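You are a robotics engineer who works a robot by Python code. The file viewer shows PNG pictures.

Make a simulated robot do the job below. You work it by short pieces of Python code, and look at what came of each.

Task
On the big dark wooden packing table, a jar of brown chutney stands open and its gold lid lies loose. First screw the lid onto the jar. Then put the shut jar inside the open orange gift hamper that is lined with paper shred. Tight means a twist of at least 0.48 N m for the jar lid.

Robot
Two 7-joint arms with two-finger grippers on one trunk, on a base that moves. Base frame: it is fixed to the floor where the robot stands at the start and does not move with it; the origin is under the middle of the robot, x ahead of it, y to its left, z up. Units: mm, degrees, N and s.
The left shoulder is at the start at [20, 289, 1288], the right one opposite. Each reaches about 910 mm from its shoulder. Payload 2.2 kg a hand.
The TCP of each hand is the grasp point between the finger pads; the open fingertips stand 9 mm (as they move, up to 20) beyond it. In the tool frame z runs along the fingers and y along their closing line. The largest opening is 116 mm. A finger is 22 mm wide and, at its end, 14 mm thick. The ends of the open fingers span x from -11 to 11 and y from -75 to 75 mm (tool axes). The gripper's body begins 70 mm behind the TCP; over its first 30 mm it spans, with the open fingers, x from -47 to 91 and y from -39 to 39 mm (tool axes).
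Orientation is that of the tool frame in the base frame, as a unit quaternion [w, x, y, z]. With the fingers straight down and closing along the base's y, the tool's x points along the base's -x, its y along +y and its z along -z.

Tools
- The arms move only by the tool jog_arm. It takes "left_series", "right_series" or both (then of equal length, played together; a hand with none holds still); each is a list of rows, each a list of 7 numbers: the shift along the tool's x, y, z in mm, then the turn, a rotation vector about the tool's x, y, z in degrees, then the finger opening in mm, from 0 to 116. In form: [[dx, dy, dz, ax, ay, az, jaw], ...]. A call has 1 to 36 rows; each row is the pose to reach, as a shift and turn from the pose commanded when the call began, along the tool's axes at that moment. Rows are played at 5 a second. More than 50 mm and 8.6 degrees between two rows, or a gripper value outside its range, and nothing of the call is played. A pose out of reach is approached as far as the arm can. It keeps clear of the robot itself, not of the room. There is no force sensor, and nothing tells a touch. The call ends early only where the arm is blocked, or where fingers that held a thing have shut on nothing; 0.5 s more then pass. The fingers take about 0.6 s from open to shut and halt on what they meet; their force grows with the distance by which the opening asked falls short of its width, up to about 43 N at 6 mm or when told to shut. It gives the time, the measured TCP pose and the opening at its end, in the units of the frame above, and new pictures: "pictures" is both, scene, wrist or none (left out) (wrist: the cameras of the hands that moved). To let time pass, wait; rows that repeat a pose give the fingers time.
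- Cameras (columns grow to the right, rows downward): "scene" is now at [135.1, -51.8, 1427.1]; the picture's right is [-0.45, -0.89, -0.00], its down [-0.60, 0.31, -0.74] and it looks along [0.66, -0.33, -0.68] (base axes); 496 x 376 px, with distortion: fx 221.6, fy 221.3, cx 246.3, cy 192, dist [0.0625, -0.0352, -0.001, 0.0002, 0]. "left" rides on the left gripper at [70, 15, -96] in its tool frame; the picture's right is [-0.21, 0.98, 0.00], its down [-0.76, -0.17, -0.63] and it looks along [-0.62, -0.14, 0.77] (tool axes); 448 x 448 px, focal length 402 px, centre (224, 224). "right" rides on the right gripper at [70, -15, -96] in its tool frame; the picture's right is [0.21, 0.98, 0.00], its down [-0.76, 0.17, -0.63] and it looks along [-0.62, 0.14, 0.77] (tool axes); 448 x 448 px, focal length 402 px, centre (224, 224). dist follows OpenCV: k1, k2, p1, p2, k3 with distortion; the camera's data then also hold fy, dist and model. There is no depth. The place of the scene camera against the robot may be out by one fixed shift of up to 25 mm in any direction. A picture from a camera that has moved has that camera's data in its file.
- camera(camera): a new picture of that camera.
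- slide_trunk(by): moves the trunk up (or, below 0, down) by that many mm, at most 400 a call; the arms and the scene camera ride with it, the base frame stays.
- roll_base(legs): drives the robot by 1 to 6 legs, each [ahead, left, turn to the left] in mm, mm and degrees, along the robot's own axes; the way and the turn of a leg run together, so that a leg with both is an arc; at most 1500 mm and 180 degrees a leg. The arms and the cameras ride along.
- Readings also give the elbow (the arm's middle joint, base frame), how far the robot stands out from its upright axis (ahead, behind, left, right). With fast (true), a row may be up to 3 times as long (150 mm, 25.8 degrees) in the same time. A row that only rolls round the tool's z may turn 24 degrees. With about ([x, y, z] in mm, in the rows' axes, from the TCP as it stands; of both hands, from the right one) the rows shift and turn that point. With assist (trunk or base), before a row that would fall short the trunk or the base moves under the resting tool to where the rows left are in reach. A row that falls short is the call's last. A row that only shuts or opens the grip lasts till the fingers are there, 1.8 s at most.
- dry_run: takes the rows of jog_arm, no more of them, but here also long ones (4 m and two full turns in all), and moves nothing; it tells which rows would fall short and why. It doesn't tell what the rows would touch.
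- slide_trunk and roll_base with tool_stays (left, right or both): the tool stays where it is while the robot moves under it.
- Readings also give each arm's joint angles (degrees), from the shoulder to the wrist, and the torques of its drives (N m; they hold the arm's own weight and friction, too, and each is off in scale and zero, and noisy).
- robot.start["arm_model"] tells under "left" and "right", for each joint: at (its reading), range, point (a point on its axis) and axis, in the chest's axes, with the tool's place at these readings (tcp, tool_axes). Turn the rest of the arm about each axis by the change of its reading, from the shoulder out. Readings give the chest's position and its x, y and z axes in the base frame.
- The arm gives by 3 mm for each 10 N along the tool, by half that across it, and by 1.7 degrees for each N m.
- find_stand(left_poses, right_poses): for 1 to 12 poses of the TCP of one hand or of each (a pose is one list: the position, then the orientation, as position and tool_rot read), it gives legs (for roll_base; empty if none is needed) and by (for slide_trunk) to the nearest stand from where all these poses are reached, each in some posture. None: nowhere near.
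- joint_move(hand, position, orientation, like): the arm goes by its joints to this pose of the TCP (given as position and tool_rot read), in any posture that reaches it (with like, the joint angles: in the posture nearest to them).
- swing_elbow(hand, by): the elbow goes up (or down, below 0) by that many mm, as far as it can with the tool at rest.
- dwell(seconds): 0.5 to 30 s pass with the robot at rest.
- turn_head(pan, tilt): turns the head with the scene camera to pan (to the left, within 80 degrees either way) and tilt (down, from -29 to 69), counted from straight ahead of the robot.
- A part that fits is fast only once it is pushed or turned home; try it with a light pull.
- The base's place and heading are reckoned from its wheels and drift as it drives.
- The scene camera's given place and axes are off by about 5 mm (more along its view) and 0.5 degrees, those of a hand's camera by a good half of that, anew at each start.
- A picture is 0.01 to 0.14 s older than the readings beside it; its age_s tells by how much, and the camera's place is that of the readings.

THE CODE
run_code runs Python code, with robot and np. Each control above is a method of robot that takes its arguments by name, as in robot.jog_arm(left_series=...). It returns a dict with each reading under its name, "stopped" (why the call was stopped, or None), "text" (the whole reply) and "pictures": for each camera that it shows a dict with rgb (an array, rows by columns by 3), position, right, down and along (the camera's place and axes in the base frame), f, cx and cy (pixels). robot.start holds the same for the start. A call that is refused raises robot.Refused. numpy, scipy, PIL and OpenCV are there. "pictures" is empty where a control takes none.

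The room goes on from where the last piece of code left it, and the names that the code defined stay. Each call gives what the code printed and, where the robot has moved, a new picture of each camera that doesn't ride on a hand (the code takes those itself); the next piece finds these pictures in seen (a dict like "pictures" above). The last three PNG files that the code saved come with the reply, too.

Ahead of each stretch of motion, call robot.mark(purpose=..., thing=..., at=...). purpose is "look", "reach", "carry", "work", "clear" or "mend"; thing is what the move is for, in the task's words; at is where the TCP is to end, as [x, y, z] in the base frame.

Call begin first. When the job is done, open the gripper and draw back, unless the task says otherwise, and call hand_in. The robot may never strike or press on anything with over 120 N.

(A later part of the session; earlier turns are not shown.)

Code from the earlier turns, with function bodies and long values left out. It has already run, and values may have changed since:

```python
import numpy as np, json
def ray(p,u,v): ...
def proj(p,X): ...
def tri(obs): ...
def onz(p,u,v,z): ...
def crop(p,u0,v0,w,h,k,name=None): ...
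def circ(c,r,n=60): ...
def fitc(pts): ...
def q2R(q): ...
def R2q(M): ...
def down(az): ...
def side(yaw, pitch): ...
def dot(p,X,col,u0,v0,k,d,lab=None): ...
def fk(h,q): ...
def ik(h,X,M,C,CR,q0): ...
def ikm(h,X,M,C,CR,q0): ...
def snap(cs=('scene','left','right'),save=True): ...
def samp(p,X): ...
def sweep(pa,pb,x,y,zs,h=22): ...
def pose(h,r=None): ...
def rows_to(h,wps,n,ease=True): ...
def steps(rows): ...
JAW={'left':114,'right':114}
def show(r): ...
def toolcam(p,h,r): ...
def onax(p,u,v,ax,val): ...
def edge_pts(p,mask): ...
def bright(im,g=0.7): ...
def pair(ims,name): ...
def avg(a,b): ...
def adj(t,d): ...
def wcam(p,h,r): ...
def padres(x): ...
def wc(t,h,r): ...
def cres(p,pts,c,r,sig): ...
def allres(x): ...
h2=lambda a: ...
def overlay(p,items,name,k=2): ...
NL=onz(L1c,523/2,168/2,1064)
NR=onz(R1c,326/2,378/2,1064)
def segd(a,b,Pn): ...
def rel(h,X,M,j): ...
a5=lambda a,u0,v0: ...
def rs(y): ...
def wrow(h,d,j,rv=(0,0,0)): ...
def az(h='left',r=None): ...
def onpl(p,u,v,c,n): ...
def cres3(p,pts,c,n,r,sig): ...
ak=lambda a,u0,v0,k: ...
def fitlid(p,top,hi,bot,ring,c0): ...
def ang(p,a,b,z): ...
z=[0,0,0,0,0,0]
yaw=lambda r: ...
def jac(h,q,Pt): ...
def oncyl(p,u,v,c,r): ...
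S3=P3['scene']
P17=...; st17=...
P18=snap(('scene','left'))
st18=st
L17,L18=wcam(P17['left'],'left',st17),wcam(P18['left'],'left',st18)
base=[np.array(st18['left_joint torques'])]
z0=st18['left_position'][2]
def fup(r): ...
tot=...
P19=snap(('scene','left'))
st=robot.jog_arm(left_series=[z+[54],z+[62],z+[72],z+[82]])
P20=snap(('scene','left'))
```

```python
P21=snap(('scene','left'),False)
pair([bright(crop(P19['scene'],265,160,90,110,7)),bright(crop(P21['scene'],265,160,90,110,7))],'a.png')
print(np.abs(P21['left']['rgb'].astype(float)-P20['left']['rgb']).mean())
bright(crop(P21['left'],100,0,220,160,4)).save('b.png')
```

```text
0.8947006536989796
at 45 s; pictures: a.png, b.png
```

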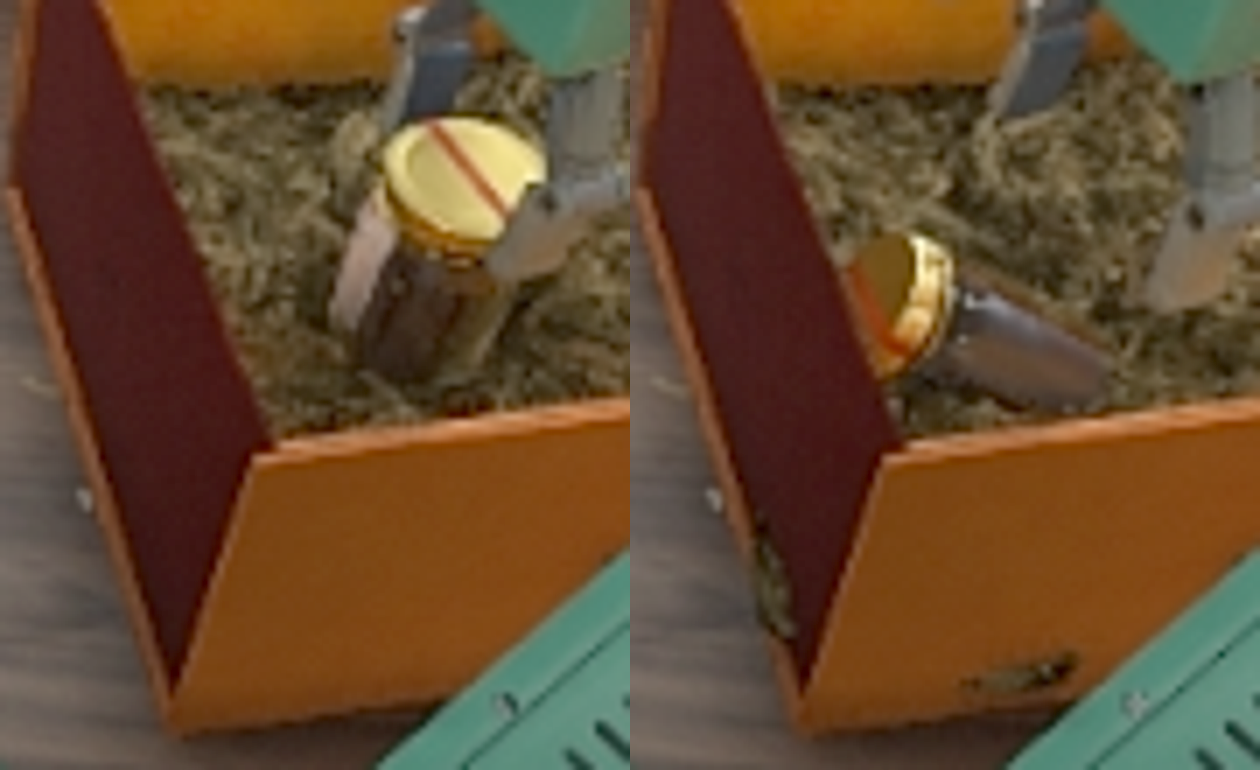

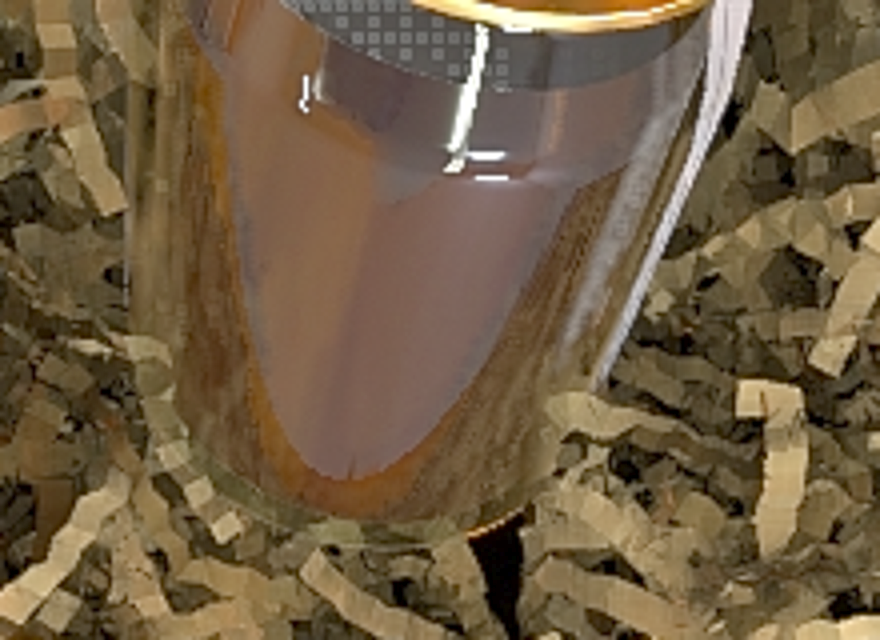

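```python
rows=rows_to('left',[([618,-545,1125],down(110),90),([585,-440,1205],down(110),100)],8)
print(steps(rows));t=robot.dry_run(left_series=rows)['text'];print(t)
if t.startswith('every'):
    robot.mark(purpose="clear",thing="shut chutney jar in the hamper",at=[585,-440,1205])
    st=robot.jog_arm(left_series=rows);JAW['left']=100;show(st)
    P22=snap(('scene','left'));st22=st
    bright(crop(P22['left'],150,50,170,170,5)).save('a.png')
```

```text
(np.float64(40.1), np.float64(0.1))
every row is in reach
stopped None t 48.0
left [584.4, -439.6, 1204.6] [0.003, 0.572, 0.82, 0.0] 98.3 
  q [132.5, 1.4, 53.4, 86.2, -41.1, -67.3, 3.4] tq [18.69, 5.45, 5.89, -7.08, 0.12, -0.09, 0.08] el [462.5, -137.8, 1521.7]
right [455.7, -294.7, 1029.7] [-0.164, 0.764, 0.217, 0.585] 88.8 
  q [86.0, -3.0, 53.3, 126.7, -12.5, 85.9, 115.2] tq [11.44, -0.21, 5.09, 3.4, -1.69, 0.79, -0.06] el [420.7, -659.7, 1246.8]
[114.0, -334.1, 1288.5] [106.4, -330.7, -13.3]
at 48 s; pictures: scene, scene.png, left.png, a.png
```

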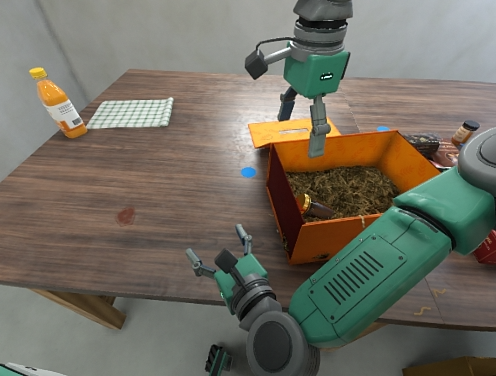

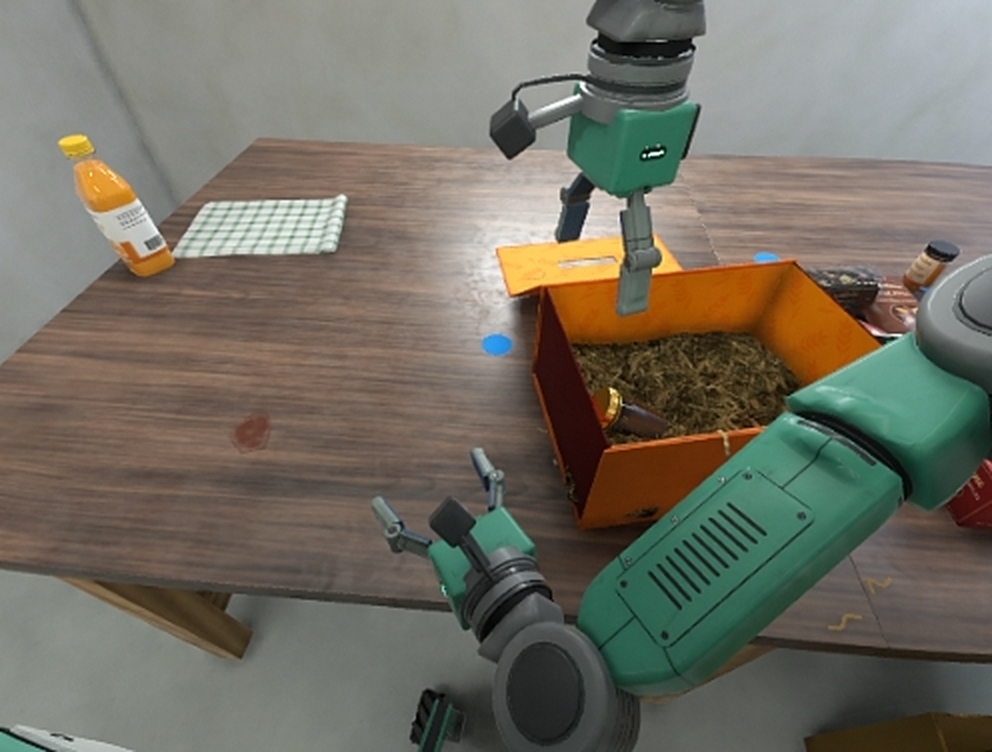

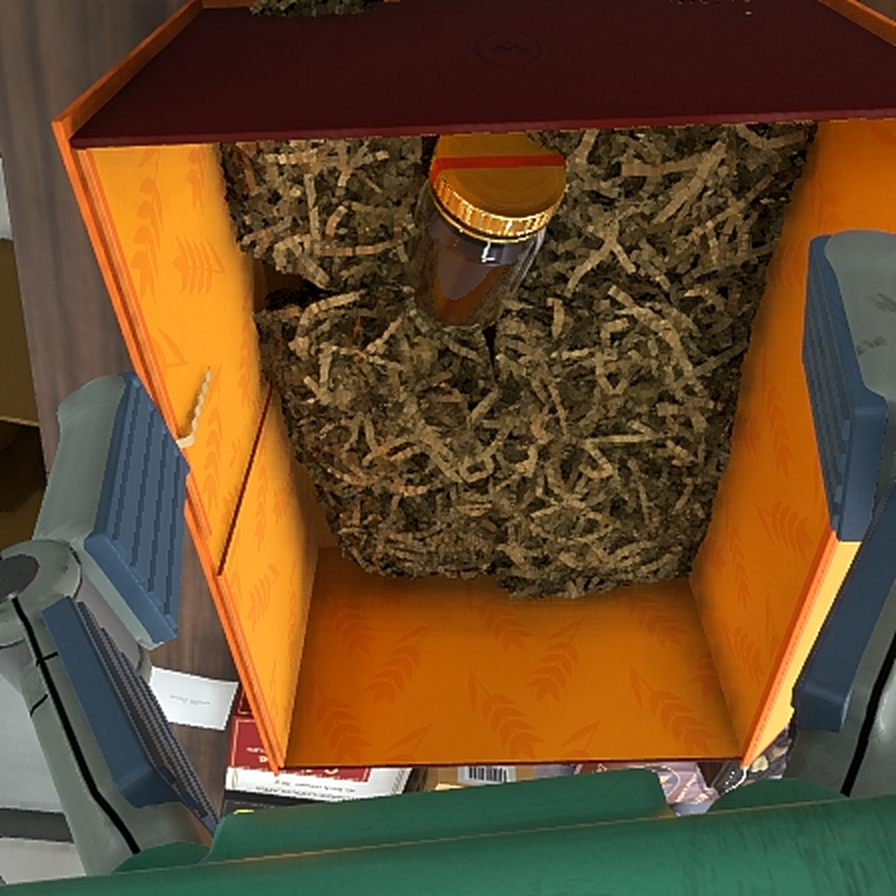

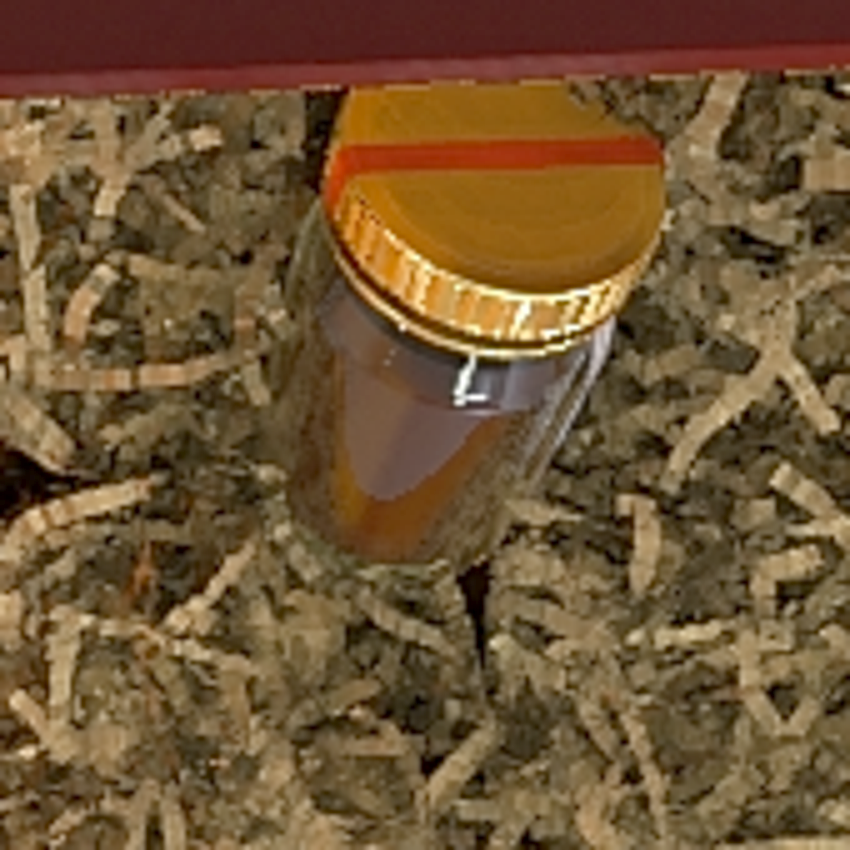

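```python
S22=P22['scene'];L22=wcam(P22['left'],'left',st22)
for a,b in [((490,253),(497,247)),((508,304),(511,296)),((649,236),(655,233))]:
    print('panel',(onz(S22,b[0]/2,b[1]/2,900)-onz(S3,a[0]/2,a[1]/2,900)).round())
print('hamper NL',onz(L22,54/2,124/2,1064).round(),'was',NL.round(),'NR',onz(L22,277/2,776/2,1064).round(),'was',NR.round())
top=tri([(L22,501/2,161/2),(S22,265+(868-630)/7,160+310/7)]);print(top)
a=tri([(L22,150+500/5,50+295/5),(S22,265+(918-630)/7,160+280/7)]);print(a)
d=a[0]-top[0];print('slant',np.degrees(np.arctan2(d[2],np.linalg.norm(d[:2]))).round())
```

```text
panel [ 23. -17.   0.]
panel [23. -8.  0.]
panel [ 10. -17.   0.]
hamper NL [ 471. -457. 1064.] was [ 460. -466. 1064.] NR [ 534. -818. 1064.] was [ 533. -819. 1064.]
(array([ 610.2, -478.6,  969.1]), [5.2, 5.2])
(array([ 611.4, -494.5,  986.2]), [6.3, 6.3])
slant 47.0
at 48 s; pictures: none, as the robot has not moved
```

Request:
hand_in()

```text
Handed in.
```

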